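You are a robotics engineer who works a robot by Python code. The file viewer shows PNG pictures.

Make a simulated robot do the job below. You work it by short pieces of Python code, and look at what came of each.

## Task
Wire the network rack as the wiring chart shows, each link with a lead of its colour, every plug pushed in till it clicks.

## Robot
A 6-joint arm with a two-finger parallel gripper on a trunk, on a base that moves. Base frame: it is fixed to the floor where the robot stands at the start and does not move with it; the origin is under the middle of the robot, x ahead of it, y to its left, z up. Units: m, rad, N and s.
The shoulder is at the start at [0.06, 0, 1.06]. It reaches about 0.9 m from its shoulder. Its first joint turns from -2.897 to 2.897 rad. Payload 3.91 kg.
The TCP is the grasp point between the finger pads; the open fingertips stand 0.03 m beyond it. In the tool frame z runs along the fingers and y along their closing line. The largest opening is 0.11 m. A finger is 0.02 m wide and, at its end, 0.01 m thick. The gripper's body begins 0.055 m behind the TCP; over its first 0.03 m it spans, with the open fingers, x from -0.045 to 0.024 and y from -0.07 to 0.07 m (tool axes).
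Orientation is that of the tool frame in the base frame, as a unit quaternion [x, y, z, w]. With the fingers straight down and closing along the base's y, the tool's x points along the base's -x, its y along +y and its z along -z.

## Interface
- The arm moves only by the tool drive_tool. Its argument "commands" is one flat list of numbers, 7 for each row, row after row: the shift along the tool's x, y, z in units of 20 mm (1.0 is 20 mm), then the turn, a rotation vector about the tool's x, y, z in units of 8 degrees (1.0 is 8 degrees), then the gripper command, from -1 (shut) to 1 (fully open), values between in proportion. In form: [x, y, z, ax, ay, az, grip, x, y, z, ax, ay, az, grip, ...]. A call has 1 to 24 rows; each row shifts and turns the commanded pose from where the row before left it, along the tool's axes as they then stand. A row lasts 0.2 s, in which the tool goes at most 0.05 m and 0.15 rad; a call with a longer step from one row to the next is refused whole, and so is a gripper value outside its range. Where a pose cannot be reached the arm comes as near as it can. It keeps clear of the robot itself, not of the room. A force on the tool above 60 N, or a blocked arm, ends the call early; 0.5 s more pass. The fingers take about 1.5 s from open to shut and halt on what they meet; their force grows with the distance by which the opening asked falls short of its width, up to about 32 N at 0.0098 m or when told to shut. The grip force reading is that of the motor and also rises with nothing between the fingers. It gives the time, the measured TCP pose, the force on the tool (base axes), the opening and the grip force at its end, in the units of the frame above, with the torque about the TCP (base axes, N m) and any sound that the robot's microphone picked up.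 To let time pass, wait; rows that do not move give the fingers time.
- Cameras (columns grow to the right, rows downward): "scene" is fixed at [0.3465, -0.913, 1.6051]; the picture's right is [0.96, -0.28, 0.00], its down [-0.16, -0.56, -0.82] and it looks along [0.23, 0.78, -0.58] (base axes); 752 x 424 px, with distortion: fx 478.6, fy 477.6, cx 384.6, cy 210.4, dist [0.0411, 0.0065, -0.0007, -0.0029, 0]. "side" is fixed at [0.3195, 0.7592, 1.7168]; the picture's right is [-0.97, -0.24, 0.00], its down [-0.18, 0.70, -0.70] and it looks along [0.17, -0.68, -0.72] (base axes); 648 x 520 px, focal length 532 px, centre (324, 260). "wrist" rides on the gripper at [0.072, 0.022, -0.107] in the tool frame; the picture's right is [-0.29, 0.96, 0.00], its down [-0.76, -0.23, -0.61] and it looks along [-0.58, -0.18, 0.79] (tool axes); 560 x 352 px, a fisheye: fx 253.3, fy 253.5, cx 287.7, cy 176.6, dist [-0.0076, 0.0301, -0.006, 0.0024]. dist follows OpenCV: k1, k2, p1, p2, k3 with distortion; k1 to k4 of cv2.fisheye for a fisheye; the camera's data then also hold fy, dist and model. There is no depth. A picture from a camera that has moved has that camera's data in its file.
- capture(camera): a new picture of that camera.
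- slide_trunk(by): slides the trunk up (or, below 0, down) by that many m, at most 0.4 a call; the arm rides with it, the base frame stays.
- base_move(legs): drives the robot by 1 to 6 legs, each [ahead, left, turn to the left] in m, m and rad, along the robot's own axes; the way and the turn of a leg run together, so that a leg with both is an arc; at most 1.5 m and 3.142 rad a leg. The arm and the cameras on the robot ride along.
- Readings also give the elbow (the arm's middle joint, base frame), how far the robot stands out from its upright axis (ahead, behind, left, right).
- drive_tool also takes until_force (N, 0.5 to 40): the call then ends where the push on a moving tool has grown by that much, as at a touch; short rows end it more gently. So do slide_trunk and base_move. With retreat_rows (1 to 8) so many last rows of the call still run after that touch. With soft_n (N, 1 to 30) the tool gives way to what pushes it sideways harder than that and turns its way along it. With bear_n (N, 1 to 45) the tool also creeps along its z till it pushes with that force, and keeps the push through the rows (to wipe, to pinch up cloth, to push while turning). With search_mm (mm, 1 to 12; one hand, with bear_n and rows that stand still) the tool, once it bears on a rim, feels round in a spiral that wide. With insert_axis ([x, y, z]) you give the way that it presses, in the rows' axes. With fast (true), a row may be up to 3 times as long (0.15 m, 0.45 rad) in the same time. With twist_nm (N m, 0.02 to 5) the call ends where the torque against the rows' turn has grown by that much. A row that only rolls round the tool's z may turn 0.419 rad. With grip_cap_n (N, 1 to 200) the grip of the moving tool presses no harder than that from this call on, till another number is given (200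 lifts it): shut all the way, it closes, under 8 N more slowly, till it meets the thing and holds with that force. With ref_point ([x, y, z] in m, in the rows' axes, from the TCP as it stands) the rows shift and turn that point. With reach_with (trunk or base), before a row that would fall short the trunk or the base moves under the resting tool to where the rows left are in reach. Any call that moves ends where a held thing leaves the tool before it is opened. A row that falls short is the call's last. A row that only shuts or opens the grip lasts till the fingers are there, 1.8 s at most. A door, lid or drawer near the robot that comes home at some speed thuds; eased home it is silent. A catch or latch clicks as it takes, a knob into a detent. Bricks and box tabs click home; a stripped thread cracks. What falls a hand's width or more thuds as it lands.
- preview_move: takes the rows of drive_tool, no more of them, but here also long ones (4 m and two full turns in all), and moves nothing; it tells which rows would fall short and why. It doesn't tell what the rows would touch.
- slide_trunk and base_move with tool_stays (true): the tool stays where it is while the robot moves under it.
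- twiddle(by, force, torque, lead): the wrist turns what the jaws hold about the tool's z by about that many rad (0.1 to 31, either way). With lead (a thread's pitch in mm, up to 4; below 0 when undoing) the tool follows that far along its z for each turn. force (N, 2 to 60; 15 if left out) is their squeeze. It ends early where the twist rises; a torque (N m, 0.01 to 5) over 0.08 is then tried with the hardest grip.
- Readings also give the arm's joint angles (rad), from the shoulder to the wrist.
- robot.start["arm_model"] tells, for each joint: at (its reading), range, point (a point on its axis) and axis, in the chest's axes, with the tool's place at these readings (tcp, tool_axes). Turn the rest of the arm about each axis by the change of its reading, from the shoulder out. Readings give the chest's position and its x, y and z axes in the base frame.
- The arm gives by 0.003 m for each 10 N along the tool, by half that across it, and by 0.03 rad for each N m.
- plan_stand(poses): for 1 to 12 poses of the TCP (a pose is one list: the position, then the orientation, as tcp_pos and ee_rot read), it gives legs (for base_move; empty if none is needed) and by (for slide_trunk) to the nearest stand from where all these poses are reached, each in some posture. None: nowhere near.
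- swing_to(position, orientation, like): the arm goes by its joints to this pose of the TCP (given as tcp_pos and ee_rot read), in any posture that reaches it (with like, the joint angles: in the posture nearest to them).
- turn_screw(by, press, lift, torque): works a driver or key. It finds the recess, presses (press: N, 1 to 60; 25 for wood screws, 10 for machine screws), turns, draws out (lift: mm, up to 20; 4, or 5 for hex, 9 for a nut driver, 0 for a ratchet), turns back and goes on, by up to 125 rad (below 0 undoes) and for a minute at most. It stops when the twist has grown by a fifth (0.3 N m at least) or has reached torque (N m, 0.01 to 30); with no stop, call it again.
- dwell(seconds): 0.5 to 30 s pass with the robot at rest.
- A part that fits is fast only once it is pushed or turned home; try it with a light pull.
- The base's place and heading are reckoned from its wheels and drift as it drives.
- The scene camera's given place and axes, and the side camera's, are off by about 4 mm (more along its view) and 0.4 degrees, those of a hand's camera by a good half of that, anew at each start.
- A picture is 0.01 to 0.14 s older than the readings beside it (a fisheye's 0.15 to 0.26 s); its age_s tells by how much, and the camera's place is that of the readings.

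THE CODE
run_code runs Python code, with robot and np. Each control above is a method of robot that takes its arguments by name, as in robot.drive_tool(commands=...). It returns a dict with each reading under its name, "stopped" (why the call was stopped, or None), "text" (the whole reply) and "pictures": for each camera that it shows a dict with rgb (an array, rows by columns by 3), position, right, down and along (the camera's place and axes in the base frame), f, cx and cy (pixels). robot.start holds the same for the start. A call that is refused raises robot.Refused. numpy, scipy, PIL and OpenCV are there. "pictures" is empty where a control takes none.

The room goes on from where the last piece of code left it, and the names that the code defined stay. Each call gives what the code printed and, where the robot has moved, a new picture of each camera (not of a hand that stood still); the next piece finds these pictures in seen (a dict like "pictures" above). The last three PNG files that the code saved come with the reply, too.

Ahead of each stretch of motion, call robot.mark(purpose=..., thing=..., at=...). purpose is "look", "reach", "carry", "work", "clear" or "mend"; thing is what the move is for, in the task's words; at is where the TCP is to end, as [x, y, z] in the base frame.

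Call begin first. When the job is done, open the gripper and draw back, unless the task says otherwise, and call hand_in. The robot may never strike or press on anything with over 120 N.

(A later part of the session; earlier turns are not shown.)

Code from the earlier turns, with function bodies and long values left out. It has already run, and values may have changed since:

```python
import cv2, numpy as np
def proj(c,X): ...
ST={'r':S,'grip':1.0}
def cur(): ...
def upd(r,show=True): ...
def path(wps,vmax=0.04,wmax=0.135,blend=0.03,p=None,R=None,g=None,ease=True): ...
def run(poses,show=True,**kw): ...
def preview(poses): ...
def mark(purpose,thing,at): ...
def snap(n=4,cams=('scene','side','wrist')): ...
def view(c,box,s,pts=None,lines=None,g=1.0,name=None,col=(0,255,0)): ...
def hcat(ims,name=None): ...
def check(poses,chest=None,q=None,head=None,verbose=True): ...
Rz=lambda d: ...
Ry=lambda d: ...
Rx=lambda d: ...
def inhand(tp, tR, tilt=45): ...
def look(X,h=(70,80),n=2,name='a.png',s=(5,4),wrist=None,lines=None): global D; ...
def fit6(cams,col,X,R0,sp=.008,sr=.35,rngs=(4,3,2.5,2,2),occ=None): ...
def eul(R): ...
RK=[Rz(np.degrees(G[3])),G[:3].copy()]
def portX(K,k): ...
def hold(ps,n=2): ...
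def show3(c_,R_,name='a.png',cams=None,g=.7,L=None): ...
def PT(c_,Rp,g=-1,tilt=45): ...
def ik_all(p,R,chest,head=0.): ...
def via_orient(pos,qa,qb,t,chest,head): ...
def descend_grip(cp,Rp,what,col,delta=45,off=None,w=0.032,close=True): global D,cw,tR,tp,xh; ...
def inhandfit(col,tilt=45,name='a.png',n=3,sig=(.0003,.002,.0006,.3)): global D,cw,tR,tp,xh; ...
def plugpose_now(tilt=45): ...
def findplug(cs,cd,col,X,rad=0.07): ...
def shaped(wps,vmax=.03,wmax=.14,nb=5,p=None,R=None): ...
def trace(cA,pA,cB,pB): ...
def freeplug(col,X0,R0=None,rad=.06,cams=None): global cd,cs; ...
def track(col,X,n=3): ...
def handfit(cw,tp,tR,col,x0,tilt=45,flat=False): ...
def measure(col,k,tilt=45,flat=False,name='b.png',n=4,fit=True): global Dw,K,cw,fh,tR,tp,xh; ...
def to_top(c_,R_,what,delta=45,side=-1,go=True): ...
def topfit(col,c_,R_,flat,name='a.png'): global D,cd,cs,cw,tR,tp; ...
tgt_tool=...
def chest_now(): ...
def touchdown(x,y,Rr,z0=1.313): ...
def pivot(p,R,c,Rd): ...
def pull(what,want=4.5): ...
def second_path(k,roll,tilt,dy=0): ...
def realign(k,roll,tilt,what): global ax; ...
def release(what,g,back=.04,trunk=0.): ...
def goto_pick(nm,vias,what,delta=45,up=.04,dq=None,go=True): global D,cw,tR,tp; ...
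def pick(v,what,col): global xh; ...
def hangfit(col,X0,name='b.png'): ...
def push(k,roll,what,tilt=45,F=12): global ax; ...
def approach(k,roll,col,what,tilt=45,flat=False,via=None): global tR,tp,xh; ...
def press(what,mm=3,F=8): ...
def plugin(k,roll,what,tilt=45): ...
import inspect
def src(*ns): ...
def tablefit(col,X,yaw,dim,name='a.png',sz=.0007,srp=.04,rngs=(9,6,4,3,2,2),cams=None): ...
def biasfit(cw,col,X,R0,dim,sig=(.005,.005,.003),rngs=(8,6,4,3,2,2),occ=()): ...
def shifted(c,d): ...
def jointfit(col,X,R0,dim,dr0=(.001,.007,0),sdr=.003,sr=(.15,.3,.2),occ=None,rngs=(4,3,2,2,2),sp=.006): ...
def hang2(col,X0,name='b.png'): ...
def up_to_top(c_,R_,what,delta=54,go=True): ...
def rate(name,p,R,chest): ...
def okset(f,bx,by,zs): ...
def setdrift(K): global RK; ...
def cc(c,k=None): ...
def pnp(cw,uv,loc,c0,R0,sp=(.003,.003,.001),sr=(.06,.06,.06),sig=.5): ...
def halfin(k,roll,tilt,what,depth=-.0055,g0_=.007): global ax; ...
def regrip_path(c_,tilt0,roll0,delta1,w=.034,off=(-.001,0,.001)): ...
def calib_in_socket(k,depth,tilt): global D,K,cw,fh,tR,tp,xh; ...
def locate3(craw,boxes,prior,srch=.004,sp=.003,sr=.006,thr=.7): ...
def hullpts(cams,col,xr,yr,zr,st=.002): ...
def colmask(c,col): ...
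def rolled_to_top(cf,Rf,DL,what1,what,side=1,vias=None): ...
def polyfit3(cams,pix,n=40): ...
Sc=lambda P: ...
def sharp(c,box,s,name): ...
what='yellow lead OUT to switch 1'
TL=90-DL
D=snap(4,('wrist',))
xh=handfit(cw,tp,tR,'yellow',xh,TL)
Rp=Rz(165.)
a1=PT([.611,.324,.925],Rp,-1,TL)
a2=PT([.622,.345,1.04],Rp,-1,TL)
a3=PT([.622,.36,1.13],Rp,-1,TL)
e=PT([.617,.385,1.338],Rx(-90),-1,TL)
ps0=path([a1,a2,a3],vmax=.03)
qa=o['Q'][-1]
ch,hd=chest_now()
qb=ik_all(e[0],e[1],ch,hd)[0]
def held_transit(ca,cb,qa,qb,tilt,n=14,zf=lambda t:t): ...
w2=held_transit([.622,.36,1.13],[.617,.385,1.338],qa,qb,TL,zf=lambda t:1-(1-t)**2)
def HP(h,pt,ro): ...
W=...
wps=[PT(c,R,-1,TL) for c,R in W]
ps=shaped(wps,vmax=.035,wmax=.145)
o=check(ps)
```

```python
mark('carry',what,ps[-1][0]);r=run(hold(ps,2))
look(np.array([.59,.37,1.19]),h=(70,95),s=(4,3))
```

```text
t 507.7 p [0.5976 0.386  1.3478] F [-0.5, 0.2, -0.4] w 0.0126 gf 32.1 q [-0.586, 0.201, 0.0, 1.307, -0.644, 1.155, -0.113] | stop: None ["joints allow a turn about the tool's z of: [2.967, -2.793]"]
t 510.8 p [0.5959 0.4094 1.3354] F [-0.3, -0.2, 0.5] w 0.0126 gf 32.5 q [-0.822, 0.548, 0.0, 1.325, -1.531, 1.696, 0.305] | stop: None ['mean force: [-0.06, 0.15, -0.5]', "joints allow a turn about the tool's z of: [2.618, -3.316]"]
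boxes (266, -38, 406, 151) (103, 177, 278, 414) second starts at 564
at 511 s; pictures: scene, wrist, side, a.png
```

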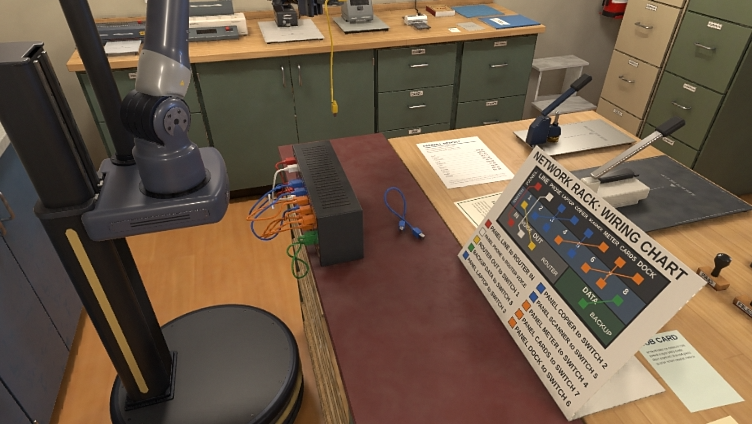

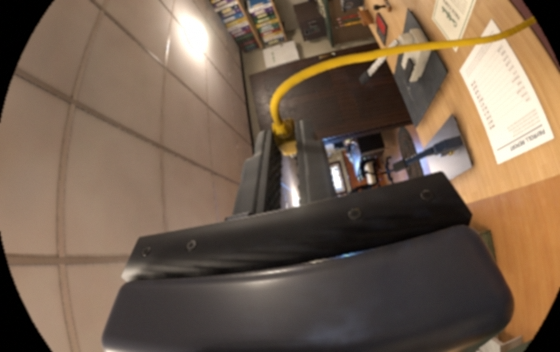

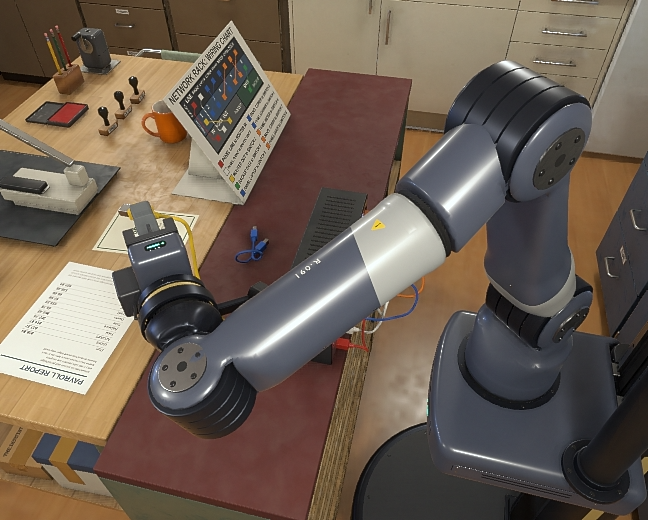

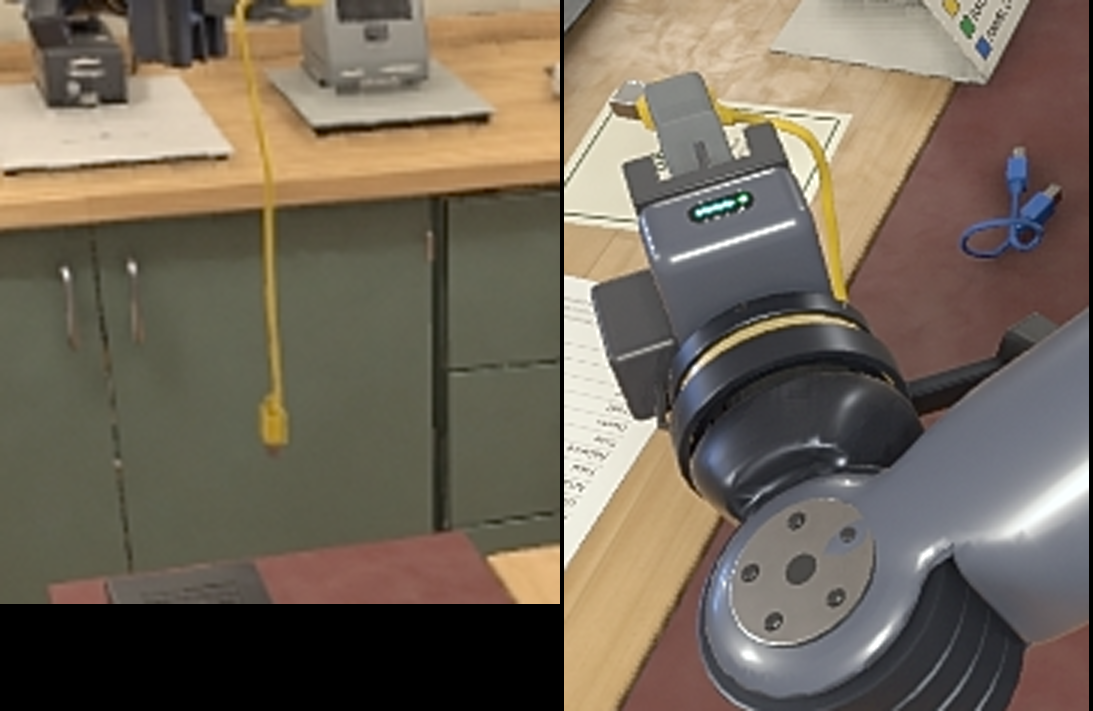

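```python
cs=cc(D['scene'])
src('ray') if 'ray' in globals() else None
from scipy.optimize import least_squares
for y in(.36,.38):
    s=least_squares(lambda v:proj(cs,np.array([v[0],y,v[1]]))[0]-[334.3,105.5],[.56,1.06]);print(y,s.x)
    s=least_squares(lambda v:proj(cs,np.array([v[0],y,v[1]]))[0]-[334.0,114],[.56,1.06]);print(y,s.x)
print(ST['r']['robot x, y, heading'],plugpose_now(TL)[0])
```

```text
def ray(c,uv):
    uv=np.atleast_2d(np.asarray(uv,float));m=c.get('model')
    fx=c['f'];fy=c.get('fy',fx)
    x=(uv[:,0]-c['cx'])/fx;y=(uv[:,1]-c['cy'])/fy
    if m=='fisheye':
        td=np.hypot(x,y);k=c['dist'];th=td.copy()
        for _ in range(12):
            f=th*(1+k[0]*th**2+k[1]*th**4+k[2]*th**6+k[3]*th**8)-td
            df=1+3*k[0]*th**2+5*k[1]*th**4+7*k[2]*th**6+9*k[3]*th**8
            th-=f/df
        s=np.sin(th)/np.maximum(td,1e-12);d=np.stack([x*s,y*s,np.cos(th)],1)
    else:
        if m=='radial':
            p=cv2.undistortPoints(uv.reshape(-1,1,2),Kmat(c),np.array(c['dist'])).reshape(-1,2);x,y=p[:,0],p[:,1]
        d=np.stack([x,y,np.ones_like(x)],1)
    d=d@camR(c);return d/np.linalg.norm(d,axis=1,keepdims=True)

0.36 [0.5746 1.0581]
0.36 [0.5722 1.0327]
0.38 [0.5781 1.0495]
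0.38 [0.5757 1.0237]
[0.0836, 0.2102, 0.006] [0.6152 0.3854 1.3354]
at 511 s; pictures: none, as the robot has not moved
```

```python
mark('carry',what,cur()[0]+[-.034,-.21,0])
r=upd(robot.base_move(legs=[[-.035,-.21,0]]));print(r['robot x, y, heading'],r['chest position'])
r=upd(robot.dwell(seconds=1.0),False)
look(np.array([.55,.16,1.17]),h=(70,110),s=(4,3))
```

```text
t 512.8 p [0.5627 0.2027 1.3368] F [1.2, -0.2, 0.2] w 0.0126 gf 32.2 q [-0.822, 0.548, 0.0, 1.325, -1.531, 1.696, 0.305] | stop: None []
[0.0469, -0.0003, 0.014] [0.0505, 0.005, 1.1381]
boxes (268, -15, 408, 204) (185, 71, 360, 346) second starts at 564
at 514 s; pictures: scene, wrist, side, a.png
```

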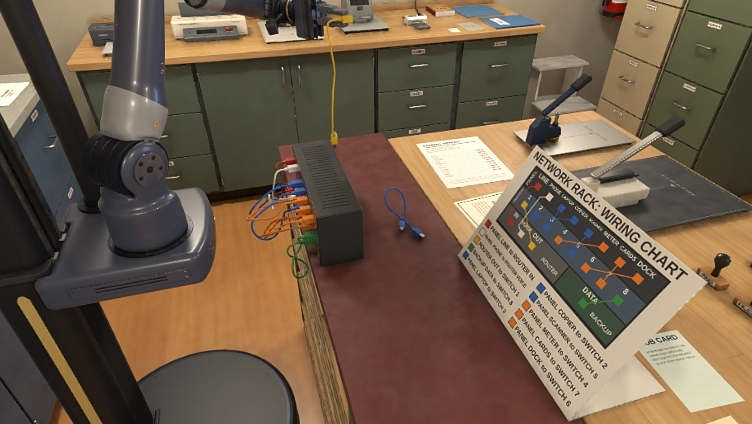

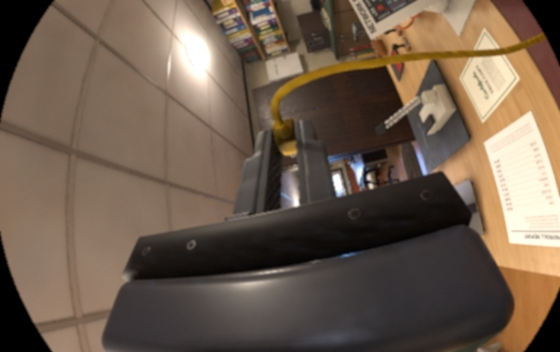

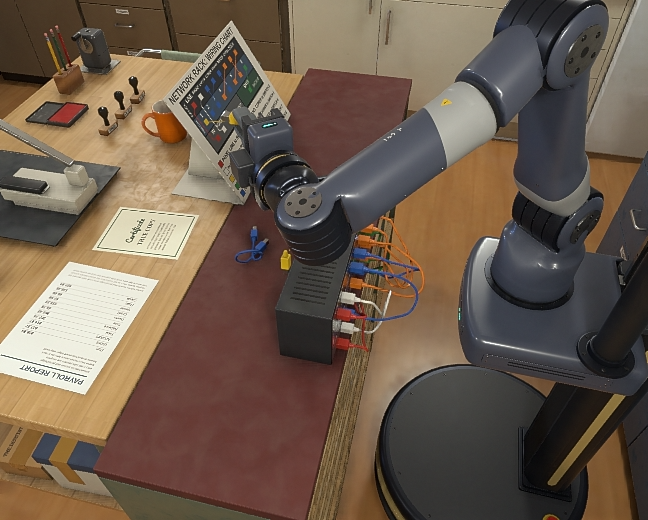

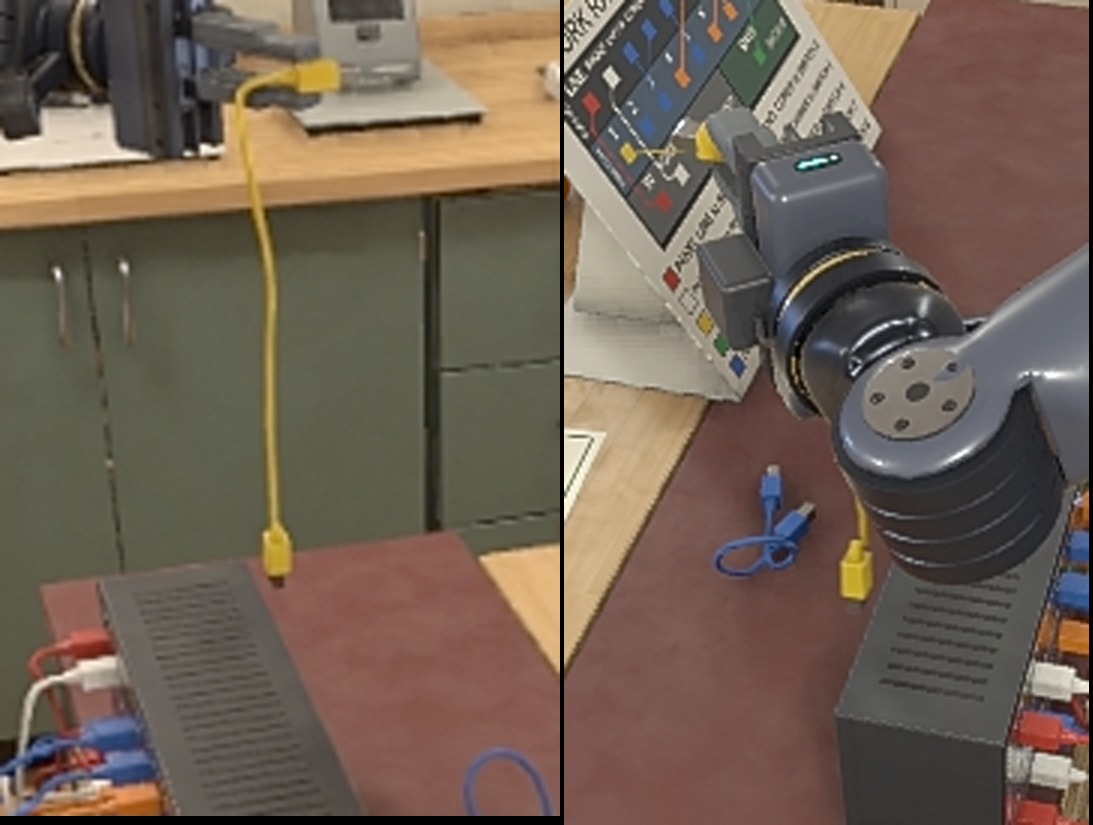

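```python
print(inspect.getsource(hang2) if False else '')
c=hang2('yellow',[.545,.16,1.06])
print(plugpose_now(TL)[0])
d=snap(2,('scene','side'));cs,cd=cc(d['scene']),cc(d['side'])
for a in(-45,-20,0,20,45):
    c_,R_,o=fit6([cs,cd],'yellow',c,Rz(a)@Ry(85),rngs=(3,2,2));print(a,c_,R_[:,0],round(np.degrees(np.arctan2(-R_[0,1],R_[1,1])),1),round(o['med'],2),o['n'])
show3(c_,R_,'a.png',cams=(cs,cd),L=[np.array([c_,c_])])
```

```text
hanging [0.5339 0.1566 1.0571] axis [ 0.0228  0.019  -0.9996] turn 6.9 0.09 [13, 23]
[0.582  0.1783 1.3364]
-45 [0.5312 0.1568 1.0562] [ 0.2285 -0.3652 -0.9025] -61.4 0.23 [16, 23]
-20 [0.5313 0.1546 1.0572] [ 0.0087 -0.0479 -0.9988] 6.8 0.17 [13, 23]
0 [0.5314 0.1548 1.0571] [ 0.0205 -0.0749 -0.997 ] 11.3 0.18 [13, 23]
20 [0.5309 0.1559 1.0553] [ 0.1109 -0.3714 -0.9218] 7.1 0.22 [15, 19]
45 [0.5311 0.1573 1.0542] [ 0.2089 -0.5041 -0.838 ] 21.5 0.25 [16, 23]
at 519 s; pictures: b.png, a.png
```

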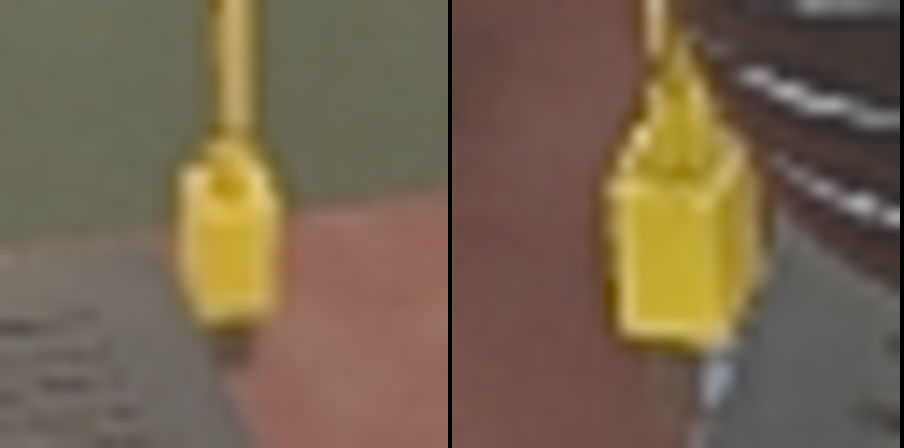

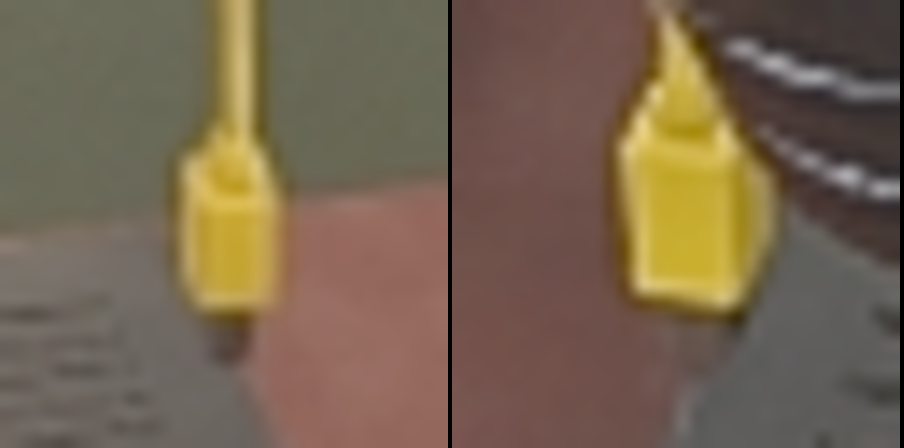

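```python
Rr=Rx(-90)
W=[(.579,.168,1.322),(.577,.165,1.305),(.565,.166,1.26),(.52,.176,1.19),(.457,.2,1.125),(.404,.24,1.065)]
wps=[PT(c,Rr,-1,TL) for c in W]
ps=path(wps[:2],vmax=.012,blend=.005,ease=False)+path(wps[2:],vmax=.022,blend=.025,p=wps[1][0],R=wps[1][1])
o=check(ps);preview(ps)
ch,hd=chest_now();ch2=ch-[0,0,.118]
k=(1,0);fin=tgt_tool(RK,k,.007,-90,xh,TL);print(portX(RK,k),inhand(*fin,TL)(xh)[0])
o2=check(path([(*fin,-1)],p=ps[-1][0]-[0,0,.118],R=ps[-1][1]),chest=ch2,q=o['Q'][-1])
X=np.array([.41,.17,.945]);look(X,h=(45,45),s=(7,6))
```

```text
{'n': 19, 'err': np.float64(0.0), 'elbx': np.float64(0.157), 'step': array([0.04, 0.04, 0.04, 0.04, 0.01, 0.06]), 'marg': array([1.64, 1.07, 0.98, 1.33, 0.16, 1.92]), 'q': array([-1.23,  0.99,  1.6 , -1.1 ,  1.85,  1.08]), 'minq5': np.float64(1.59), 'clr': {}}
19 every row is in reach
[0.4388 0.1983 0.9452] [0.407  0.1982 0.9454]
{'n': 3, 'err': np.float64(0.0), 'elbx': np.float64(0.158), 'step': array([0.02, 0.02, 0.07, 0.01, 0.03, 0.04]), 'marg': array([1.65, 1.09, 0.91, 1.74, 0.18, 1.84]), 'q': array([-1.19,  0.94,  1.74, -1.13,  1.78,  1.16]), 'minq5': np.float64(1.68), 'clr': {('rack', 'fing'): (0.025, 2)}}
boxes (243, 137, 333, 227) (297, 263, 409, 376) second starts at 634
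at 520 s; pictures: scene, wrist, side, a.png
```

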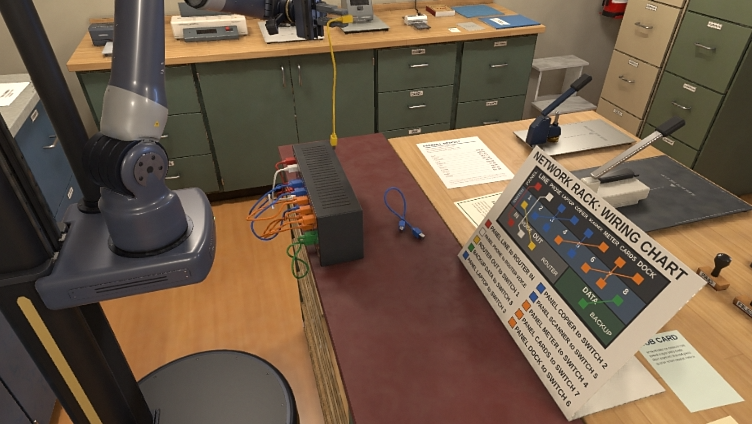

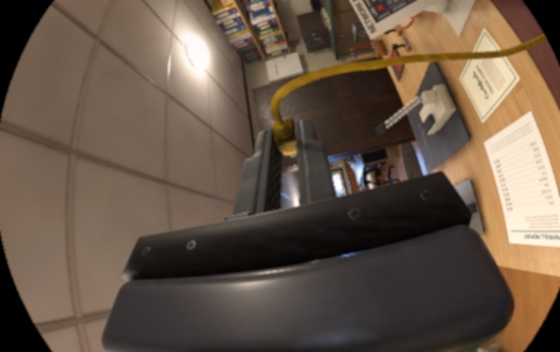

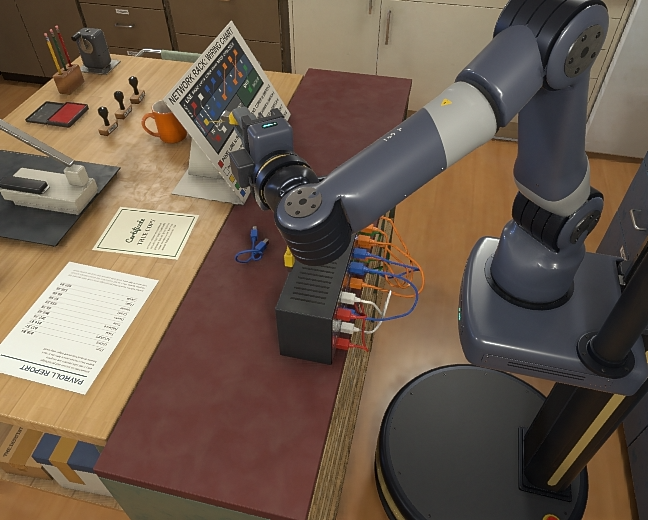

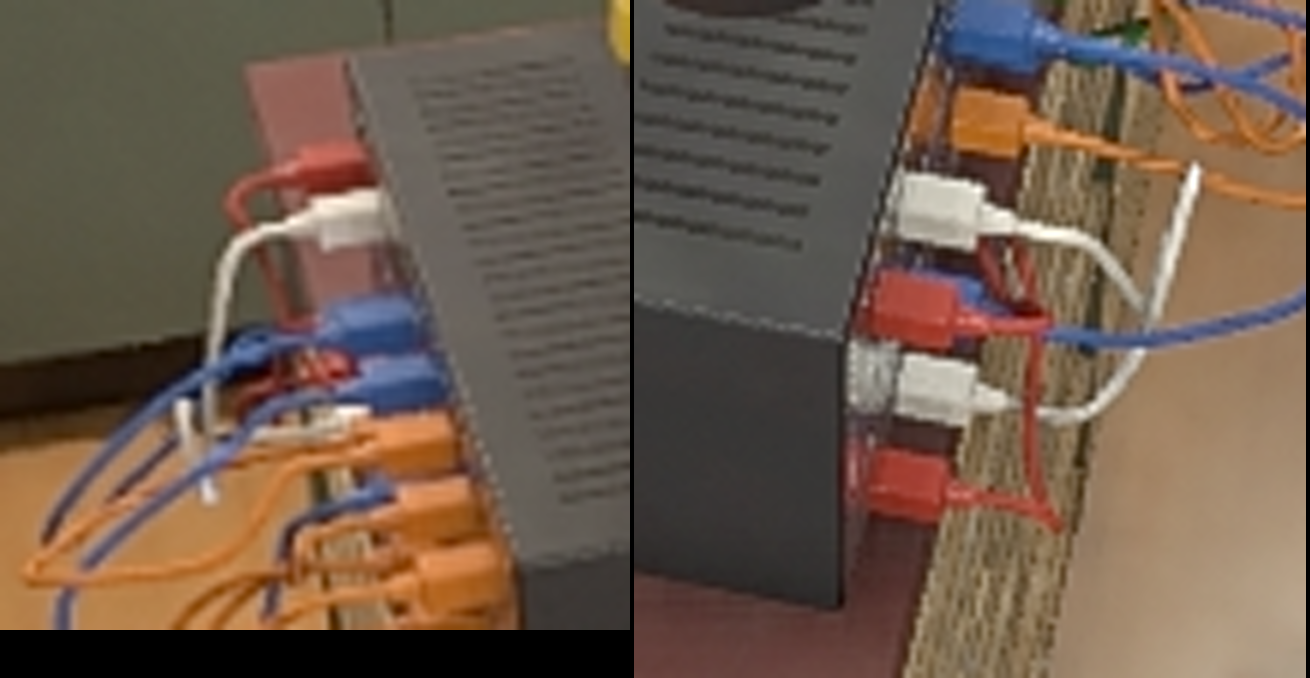

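```python
W=[(.577,.169,1.324),(.575,.165,1.305),(.563,.166,1.26),(.52,.176,1.19),(.457,.2,1.125),(.404,.24,1.065)]
wps=[PT(c,Rr,-1,TL) for c in W]
ps=path(wps[:2],vmax=.008,blend=.005,ease=False)+path(wps[2:],vmax=.022,blend=.025,p=wps[1][0],R=wps[1][1])
print(len(ps));mark('carry',what,ps[-1][0]);r=run(hold(ps,2))
look(np.array([.47,.17,1.04]),h=(60,55),s=(5,4.5))
```

```text
21
t 524.3 p [0.3844 0.2635 1.0649] F [0.8, 0.3, -0.6] w 0.0126 gf 32.2 q [-1.227, 0.983, 0.0, 1.6, -1.096, 1.85, 1.08] | stop: None ['mean force: [0.59, -0.19, -0.18]', "joints allow a turn about the tool's z of: [1.92, -4.014]"]
boxes (248, 91, 368, 201) (246, 209, 396, 347) second starts at 604
at 525 s; pictures: scene, wrist, side, a.png
```

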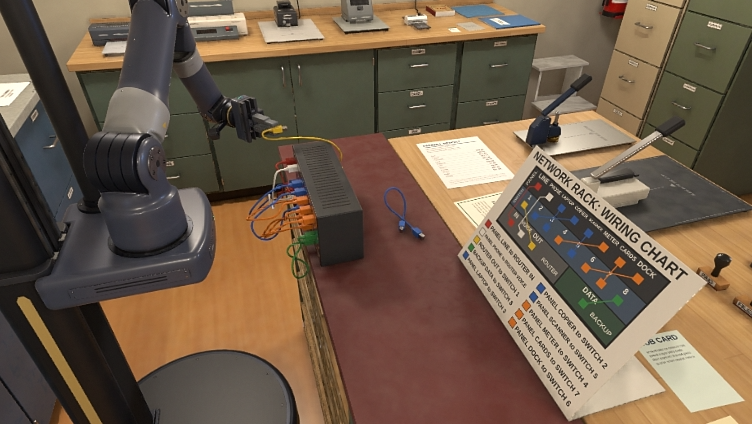

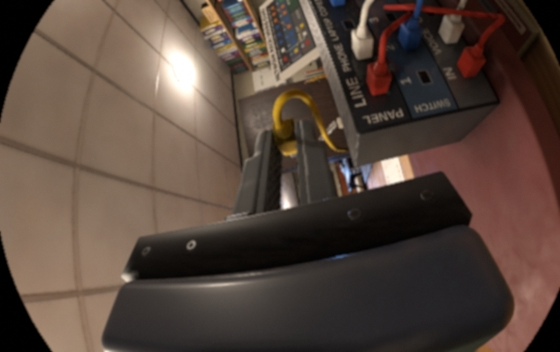

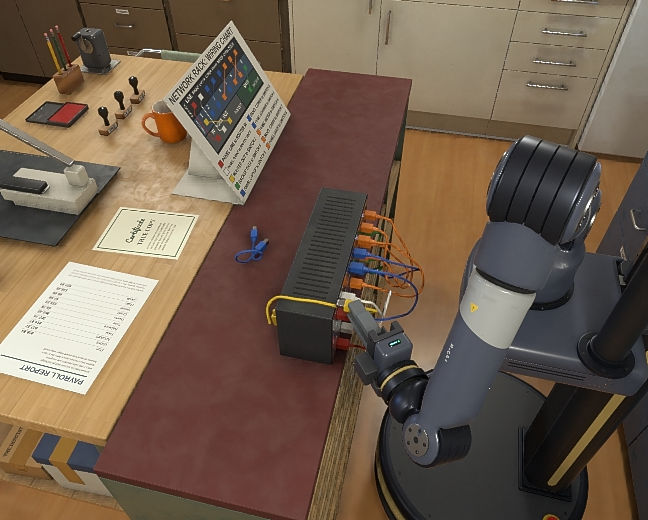

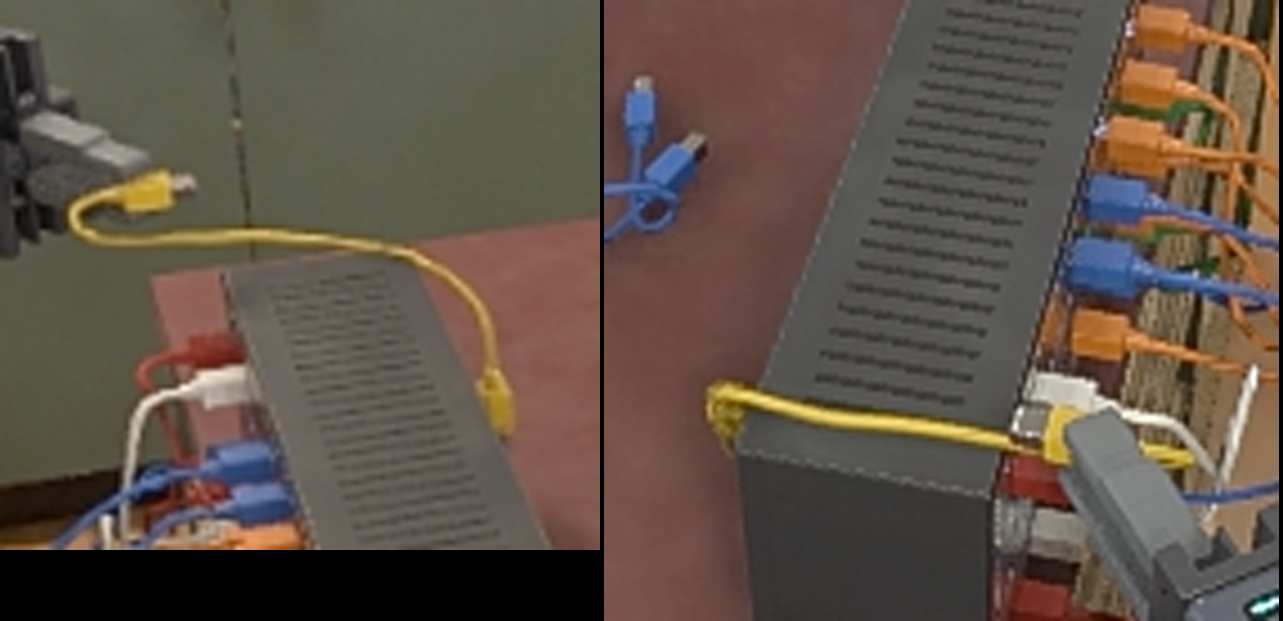

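```python
cs,cd=cc(D['scene']),cc(D['side']);print(findplug(cs,cd,'yellow',np.array([.55,.19,.97])))
W=[(.43,.2,1.14),(.452,.172,1.215),(.432,.168,1.243),(.40,.17,1.248)]
wps=[PT(c,Rr,-1,TL) for c in W]
ps=path(wps[:2],vmax=.022,blend=.02,ease=False)+path(wps[2:],vmax=.011,blend=.01,p=wps[1][0],R=wps[1][1]);o=check(ps);preview(ps)
mark('mend',what+', free plug up onto the rack top',ps[-1][0]);r=run(hold(ps,2))
look(np.array([.47,.17,1.1]),h=(60,70),s=(5,4.5))
```

```text
(None, None)
{'n': 16, 'err': np.float64(0.0), 'elbx': np.float64(0.109), 'step': array([0.02, 0.05, 0.03, 0.03, 0.02, 0.05]), 'marg': array([1.66, 1.13, 0.85, 1.55, 0.06, 1.95]), 'q': array([-1.17,  0.44,  1.8 , -1.25,  1.95,  0.73]), 'minq5': np.float64(1.74), 'clr': {}}
16 every row is in reach
t 531.9 p [0.3806 0.1932 1.2445] F [0.5, -0.4, -0.8] w 0.0126 gf 31.9 q [-1.173, 0.442, 0.0, 1.805, -1.248, 1.948, 0.738] | stop: None ['mean force: [0.03, 0.38, -0.18]', "joints allow a turn about the tool's z of: [2.269, -3.665]"]
boxes (246, 54, 366, 194) (246, 166, 396, 341) second starts at 604
at 532 s; pictures: scene, wrist, side, a.png
```

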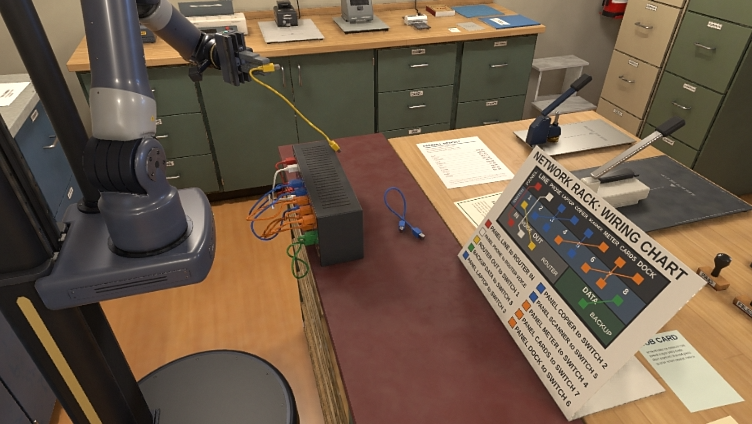

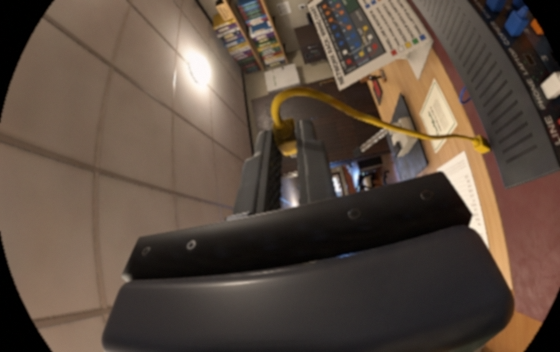

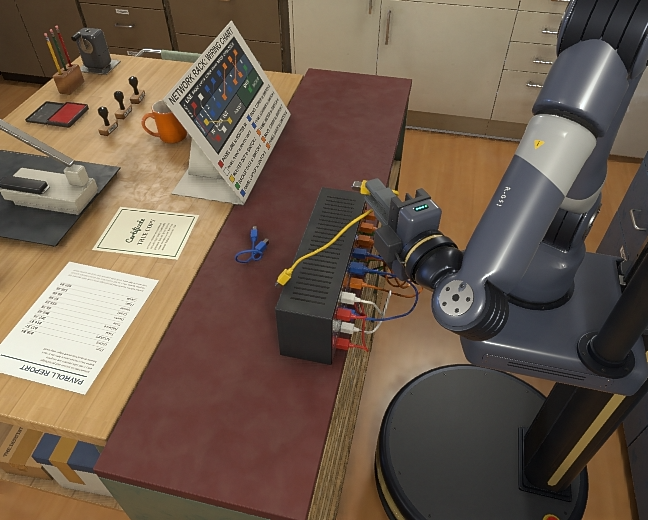

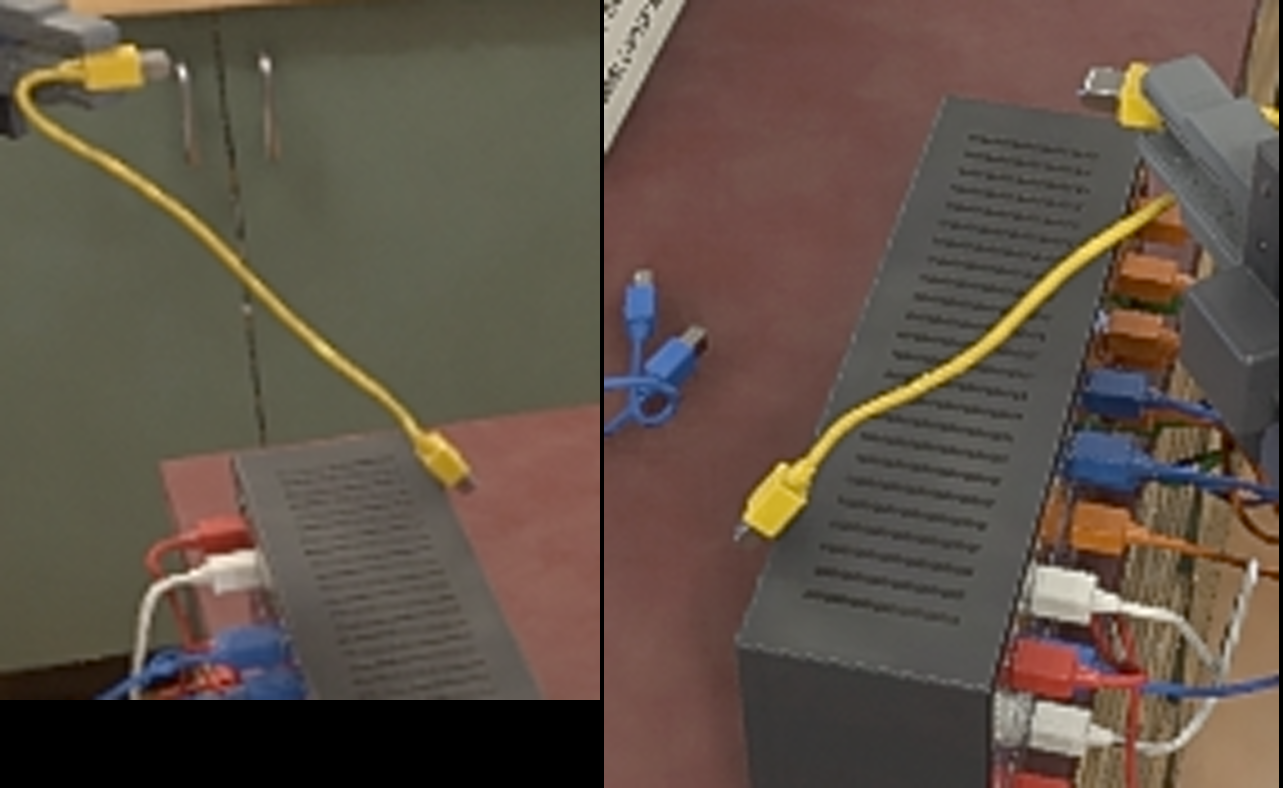

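```python
cs,cd=cc(D['scene']),cc(D['side']);X,e=findplug(cs,cd,'yellow',np.array([.535,.17,1.03]),.03);print(X,e)
for ro in(0,25,-25):
    c_,R_,o=fit6([cs,cd],'yellow',X,Rz(10)@Ry(50)@Rx(ro),rngs=(3,2,2));print(c_,eul(R_),round(o['med'],2),o['n'],c_+R_[:,0]*.0247)
c_,R_,o=fit6([cs,cd],'yellow',X,Rz(10)@Ry(50),rngs=(3,2,2))
show3(c_,R_,'a.png',cams=(cc(D['wrist']),cs,cd))
L=[np.array([[x,.232,1.019],[x,-.1,1.019]]) for x in(.44,.539)]
u=proj(cs,c_)[0];v=proj(cd,c_)[0]
hcat([view(cs,(u[0]-45,u[1]-25,u[0]+25,u[1]+35),8,lines=L,g=.8),view(cd,(v[0]-25,v[1]-35,v[0]+70,v[1]+45),6,lines=L,g=.8)],'b.png')
```

```text
[0.5341 0.174  1.0318] [0.2072 0.2899]
[0.5356 0.1744 1.0314] [24.1 57.3 21.2] 0.13 [15, 23] [0.5478 0.1799 1.0106]
[0.5356 0.1743 1.0313] [28.9 55.2 25.9] 0.11 [15, 23] [0.5479 0.1811 1.0111]
[0.5355 0.1744 1.0314] [21.3 56.6 18.3] 0.15 [15, 26] [0.5482 0.1793 1.0108]
at 532 s; pictures: a.png, b.png
```

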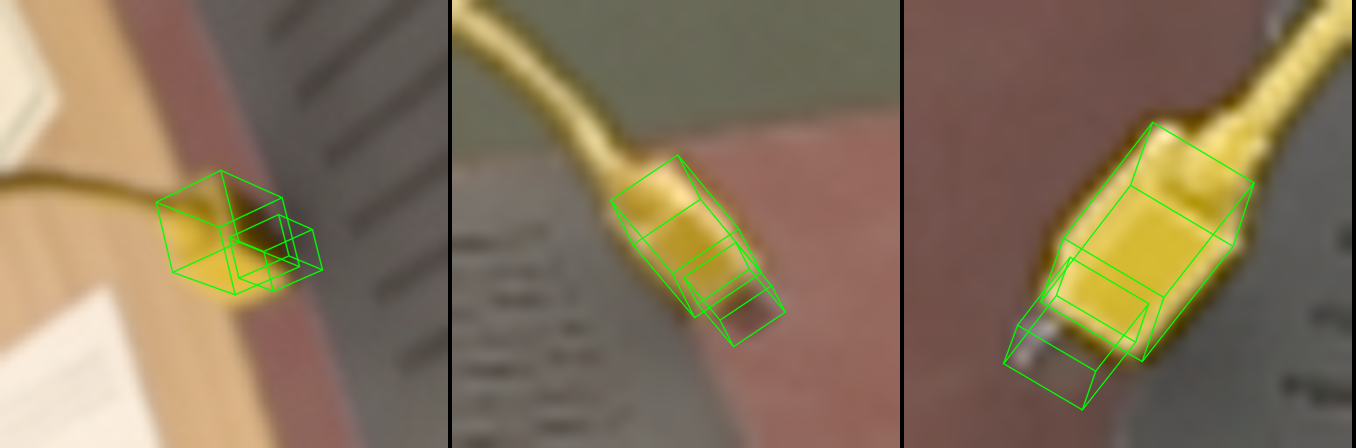

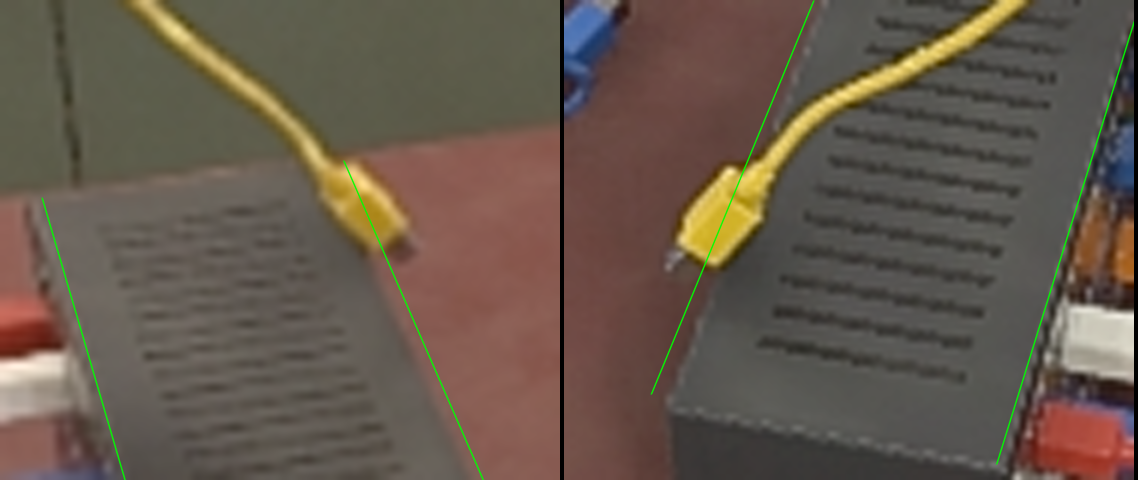

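```python
W=[(.37,.168,1.246),(.342,.168,1.232),(.336,.172,1.2),(.35,.19,1.14),(.385,.222,1.085),(.402,.238,1.065)]
wps=[PT(c,Rr,-1,TL) for c in W]
ps=path(wps[:3],vmax=.011,blend=.01,ease=False)+path(wps[3:],vmax=.018,blend=.02,p=wps[2][0],R=wps[2][1]);o=check(ps);preview(ps);print(o['Q'].round(2))
```

```text
{'n': 20, 'err': np.float64(0.0032), 'elbx': np.float64(0.091), 'step': array([0.03, 0.05, 0.04, 0.03, 0.02, 0.03]), 'marg': array([1.52, 1.08, 0.76, 1.64, 0.  , 1.91]), 'q': array([-1.23,  0.98,  1.6 , -1.1 ,  1.85,  1.08]), 'minq5': np.float64(1.75), 'clr': {}}
20 would fall short: row 6 (row 6: joint 5 at its end (1 is at the shoulder); short by 0.01 m and 0.0 rad; another posture of the arm reaches the last pose; with reach_with the robot looks for a place from which the rows are in reach)
[[-1.17  0.44  1.8  -1.25  1.95  0.74]
 [-1.2   0.44  1.82 -1.22  1.96  0.76]
 [-1.23  0.43  1.83 -1.2   1.98  0.77]
 [-1.25  0.43  1.84 -1.18  2.    0.78]
 [-1.28  0.43  1.86 -1.16  2.01  0.81]
 [-1.3   0.43  1.87 -1.13  2.01  0.83]
 [-1.32  0.44  1.88 -1.11  2.01  0.86]
 [-1.33  0.46  1.89 -1.08  2.01  0.89]
 [-1.34  0.49  1.89 -1.06  2.    0.92]
 [-1.34  0.52  1.89 -1.05  1.99  0.95]
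 [-1.34  0.55  1.89 -1.04  1.98  0.97]
 [-1.33  0.6   1.88 -1.04  1.96  1.01]
 [-1.33  0.64  1.86 -1.03  1.93  1.04]
 [-1.32  0.69  1.84 -1.03  1.91  1.06]
 [-1.3   0.74  1.82 -1.03  1.9   1.08]
 [-1.29  0.79  1.78 -1.04  1.88  1.09]
 [-1.28  0.83  1.75 -1.05  1.87  1.09]
 [-1.26  0.88  1.71 -1.06  1.86  1.09]
 [-1.25  0.92  1.67 -1.08  1.85  1.09]
 [-1.23  0.96  1.63 -1.09  1.85  1.09]
 [-1.23  0.98  1.6  -1.1   1.85  1.08]]
at 532 s; pictures: scene, wrist, side
```

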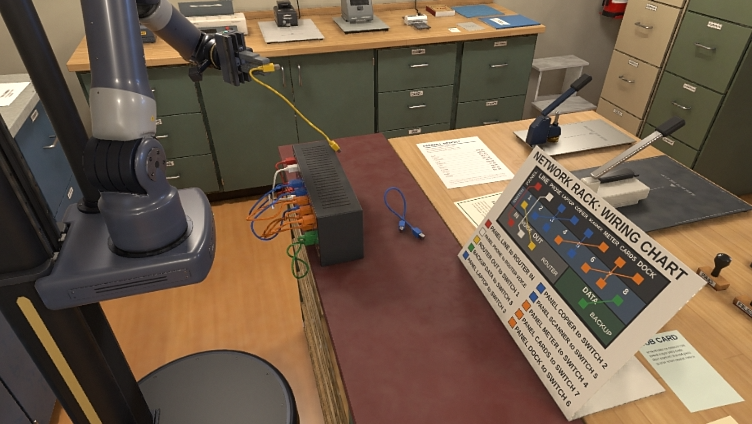

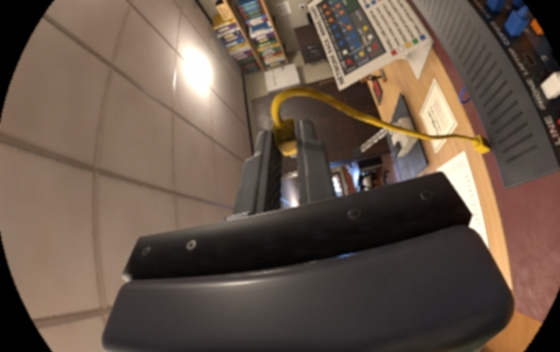

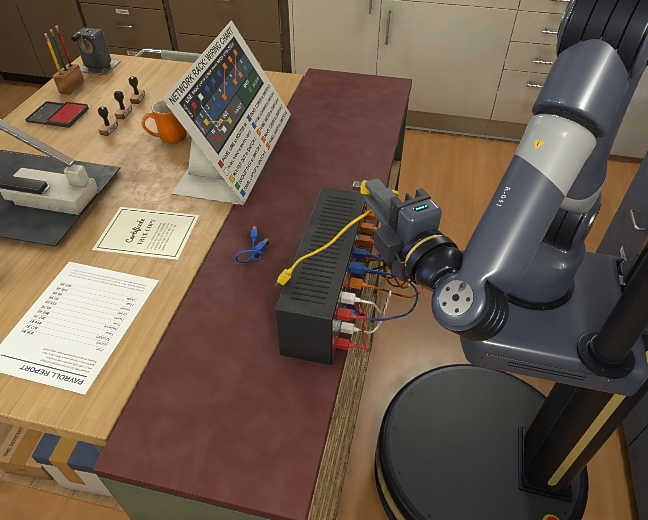

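```python
W=[((.37,.168,1.246),5),((.342,.168,1.232),9),((.334,.17,1.205),9)]
wps=[PT(c,Rz(a)@Rr,-1,TL) for c,a in W]
ps=path(wps,vmax=.011,blend=.01);o=check(ps);preview(ps)
mark('mend',what+', free plug up onto the rack top',ps[-1][0]);r=run(hold(ps,2))
look(np.array([.45,.17,1.1]),h=(60,70),s=(5,4.5))
cs,cd=cc(D['scene']),cc(D['side']);X,e=findplug(cs,cd,'yellow',np.array([.51,.17,1.03]),.04);print(X,e)
c_,R_,o=fit6([cs,cd],'yellow',X,Rz(10)@Ry(25),rngs=(3,2,2));print(c_,eul(R_),round(o['med'],2),o['n'],c_+R_[:,0]*.0247)
```

```text
{'n': 10, 'err': np.float64(0.0), 'elbx': np.float64(0.08), 'step': array([0.03, 0.03, 0.03, 0.02, 0.01, 0.03]), 'marg': array([1.45, 1.61, 0.66, 1.62, 0.06, 2.05]), 'q': array([-1.41,  0.44,  1.99, -1.12,  1.93,  0.95]), 'minq5': np.float64(1.83), 'clr': {}}
10 every row is in reach
t 534.8 p [0.3119 0.1895 1.2071] F [-0.2, 0.4, -0.4] w 0.0126 gf 32.3 q [-1.414, 0.429, 0.0, 1.997, -1.117, 1.93, 0.939] | stop: None ['mean force: [0.05, 0.04, -0.12]', "joints allow a turn about the tool's z of: [1.92, -3.84]"]
boxes (237, 55, 357, 195) (258, 168, 408, 343) second starts at 604
[0.4949 0.1686 1.0397] [0.0789 0.1144]
[0.496  0.1684 1.0392] [17.5 52.1  0.6] 0.16 [15, 24] [0.5105 0.173  1.0197]
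at 535 s; pictures: scene, wrist, side, a.png
```

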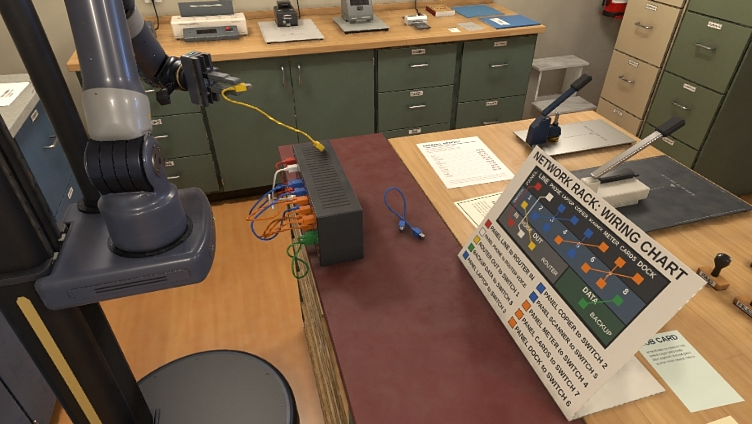

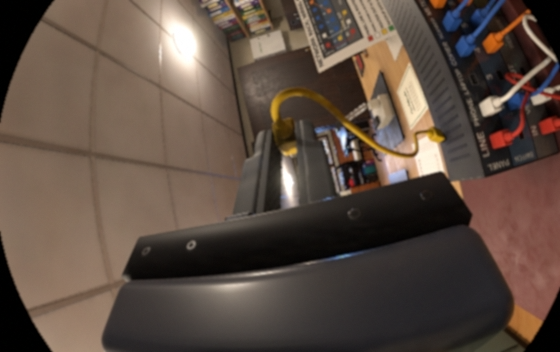

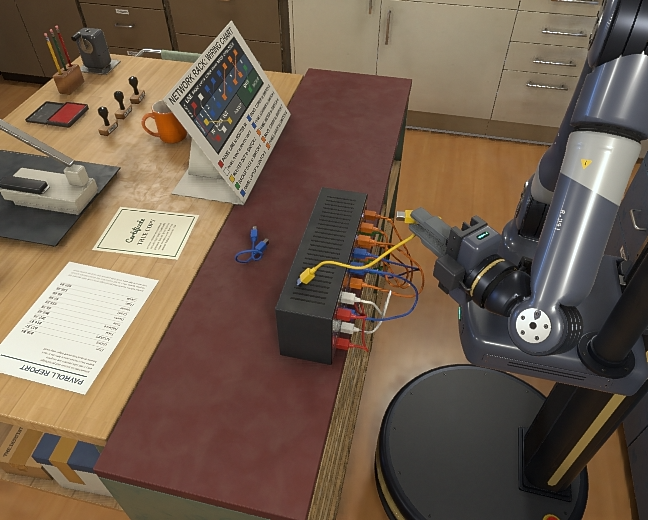

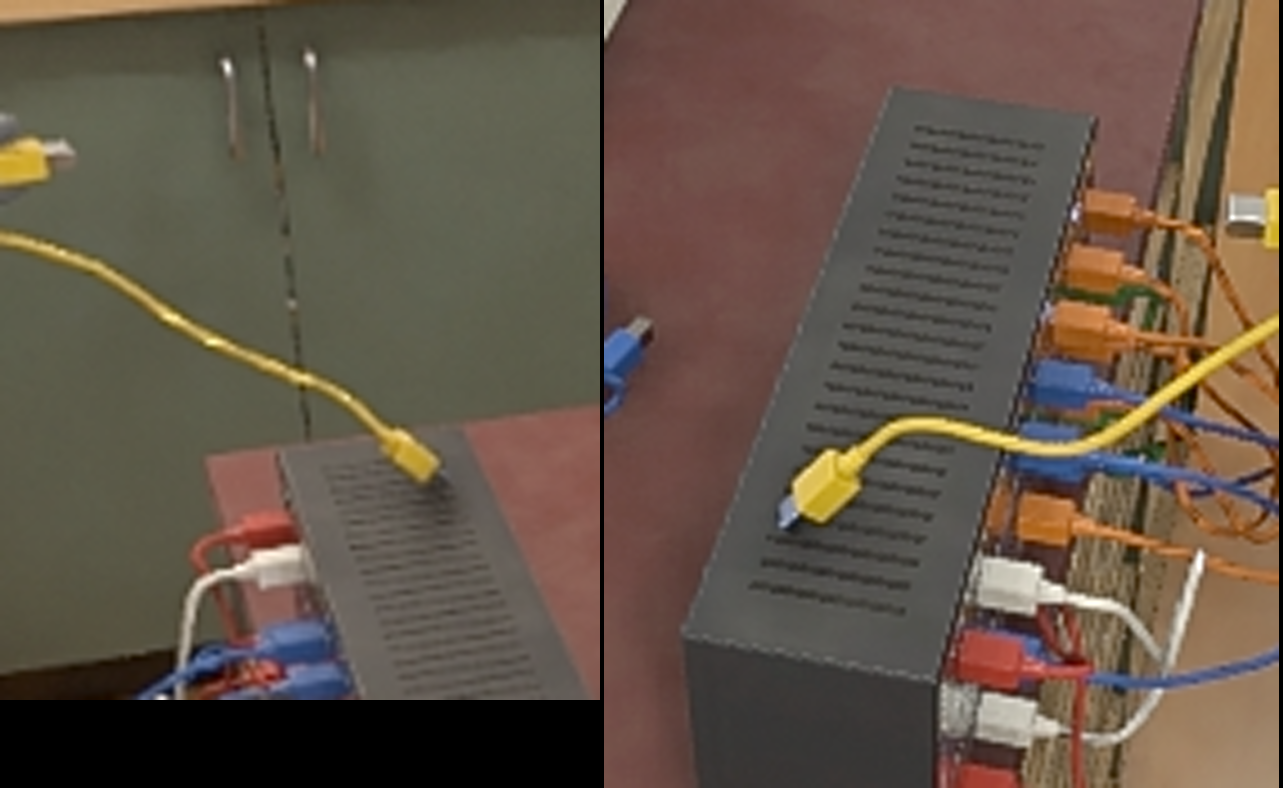

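```python
W=[((.33,.18,1.15),7),((.345,.205,1.095),4),((.385,.24,1.065),0)]
wps=[PT(c,Rz(a)@Rr,-1,TL) for c,a in W]
ps=path(wps,vmax=.016,blend=.02);o=check(ps);preview(ps)
mark('carry',what,ps[-1][0]);r=run(hold(ps,2))
look(np.array([.45,.18,1.03]),h=(60,50),s=(5,4.5))
cs,cd=cc(D['scene']),cc(D['side']);X,e=findplug(cs,cd,'yellow',np.array([.50,.17,1.03]),.04);print(X,e)
if X is not None:
    c_,R_,o=fit6([cs,cd],'yellow',X,Rz(10)@Ry(5),rngs=(3,2,2));print(c_,eul(R_),round(o['med'],2),o['n'],c_+R_[:,0]*.0247)
```

```text
{'n': 13, 'err': np.float64(0.0), 'elbx': np.float64(0.081), 'step': array([0.02, 0.05, 0.05, 0.02, 0.01, 0.04]), 'marg': array([1.45, 1.08, 0.66, 1.76, 0.09, 1.84]), 'q': array([-1.27,  0.98,  1.62, -1.06,  1.86,  1.1 ]), 'minq5': np.float64(1.75), 'clr': {}}
13 every row is in reach
t 537.9 p [0.365  0.2646 1.0649] F [0.4, 0.2, -0.9] w 0.0126 gf 32.3 q [-1.271, 0.97, 0.0, 1.623, -1.063, 1.861, 1.103] | stop: None ['mean force: [-0.07, 0.32, -0.37]', "joints allow a turn about the tool's z of: [1.92, -4.014]"]
boxes (240, 99, 360, 199) (256, 226, 406, 351) second starts at 604
[0.4766 0.1829 1.0268] [0.1479 0.2046]
[0.4766 0.182  1.0265] [-25.6   0.9   3.8] 0.13 [13, 24] [0.4989 0.1713 1.0262]
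at 538 s; pictures: scene, wrist, side, a.png
```

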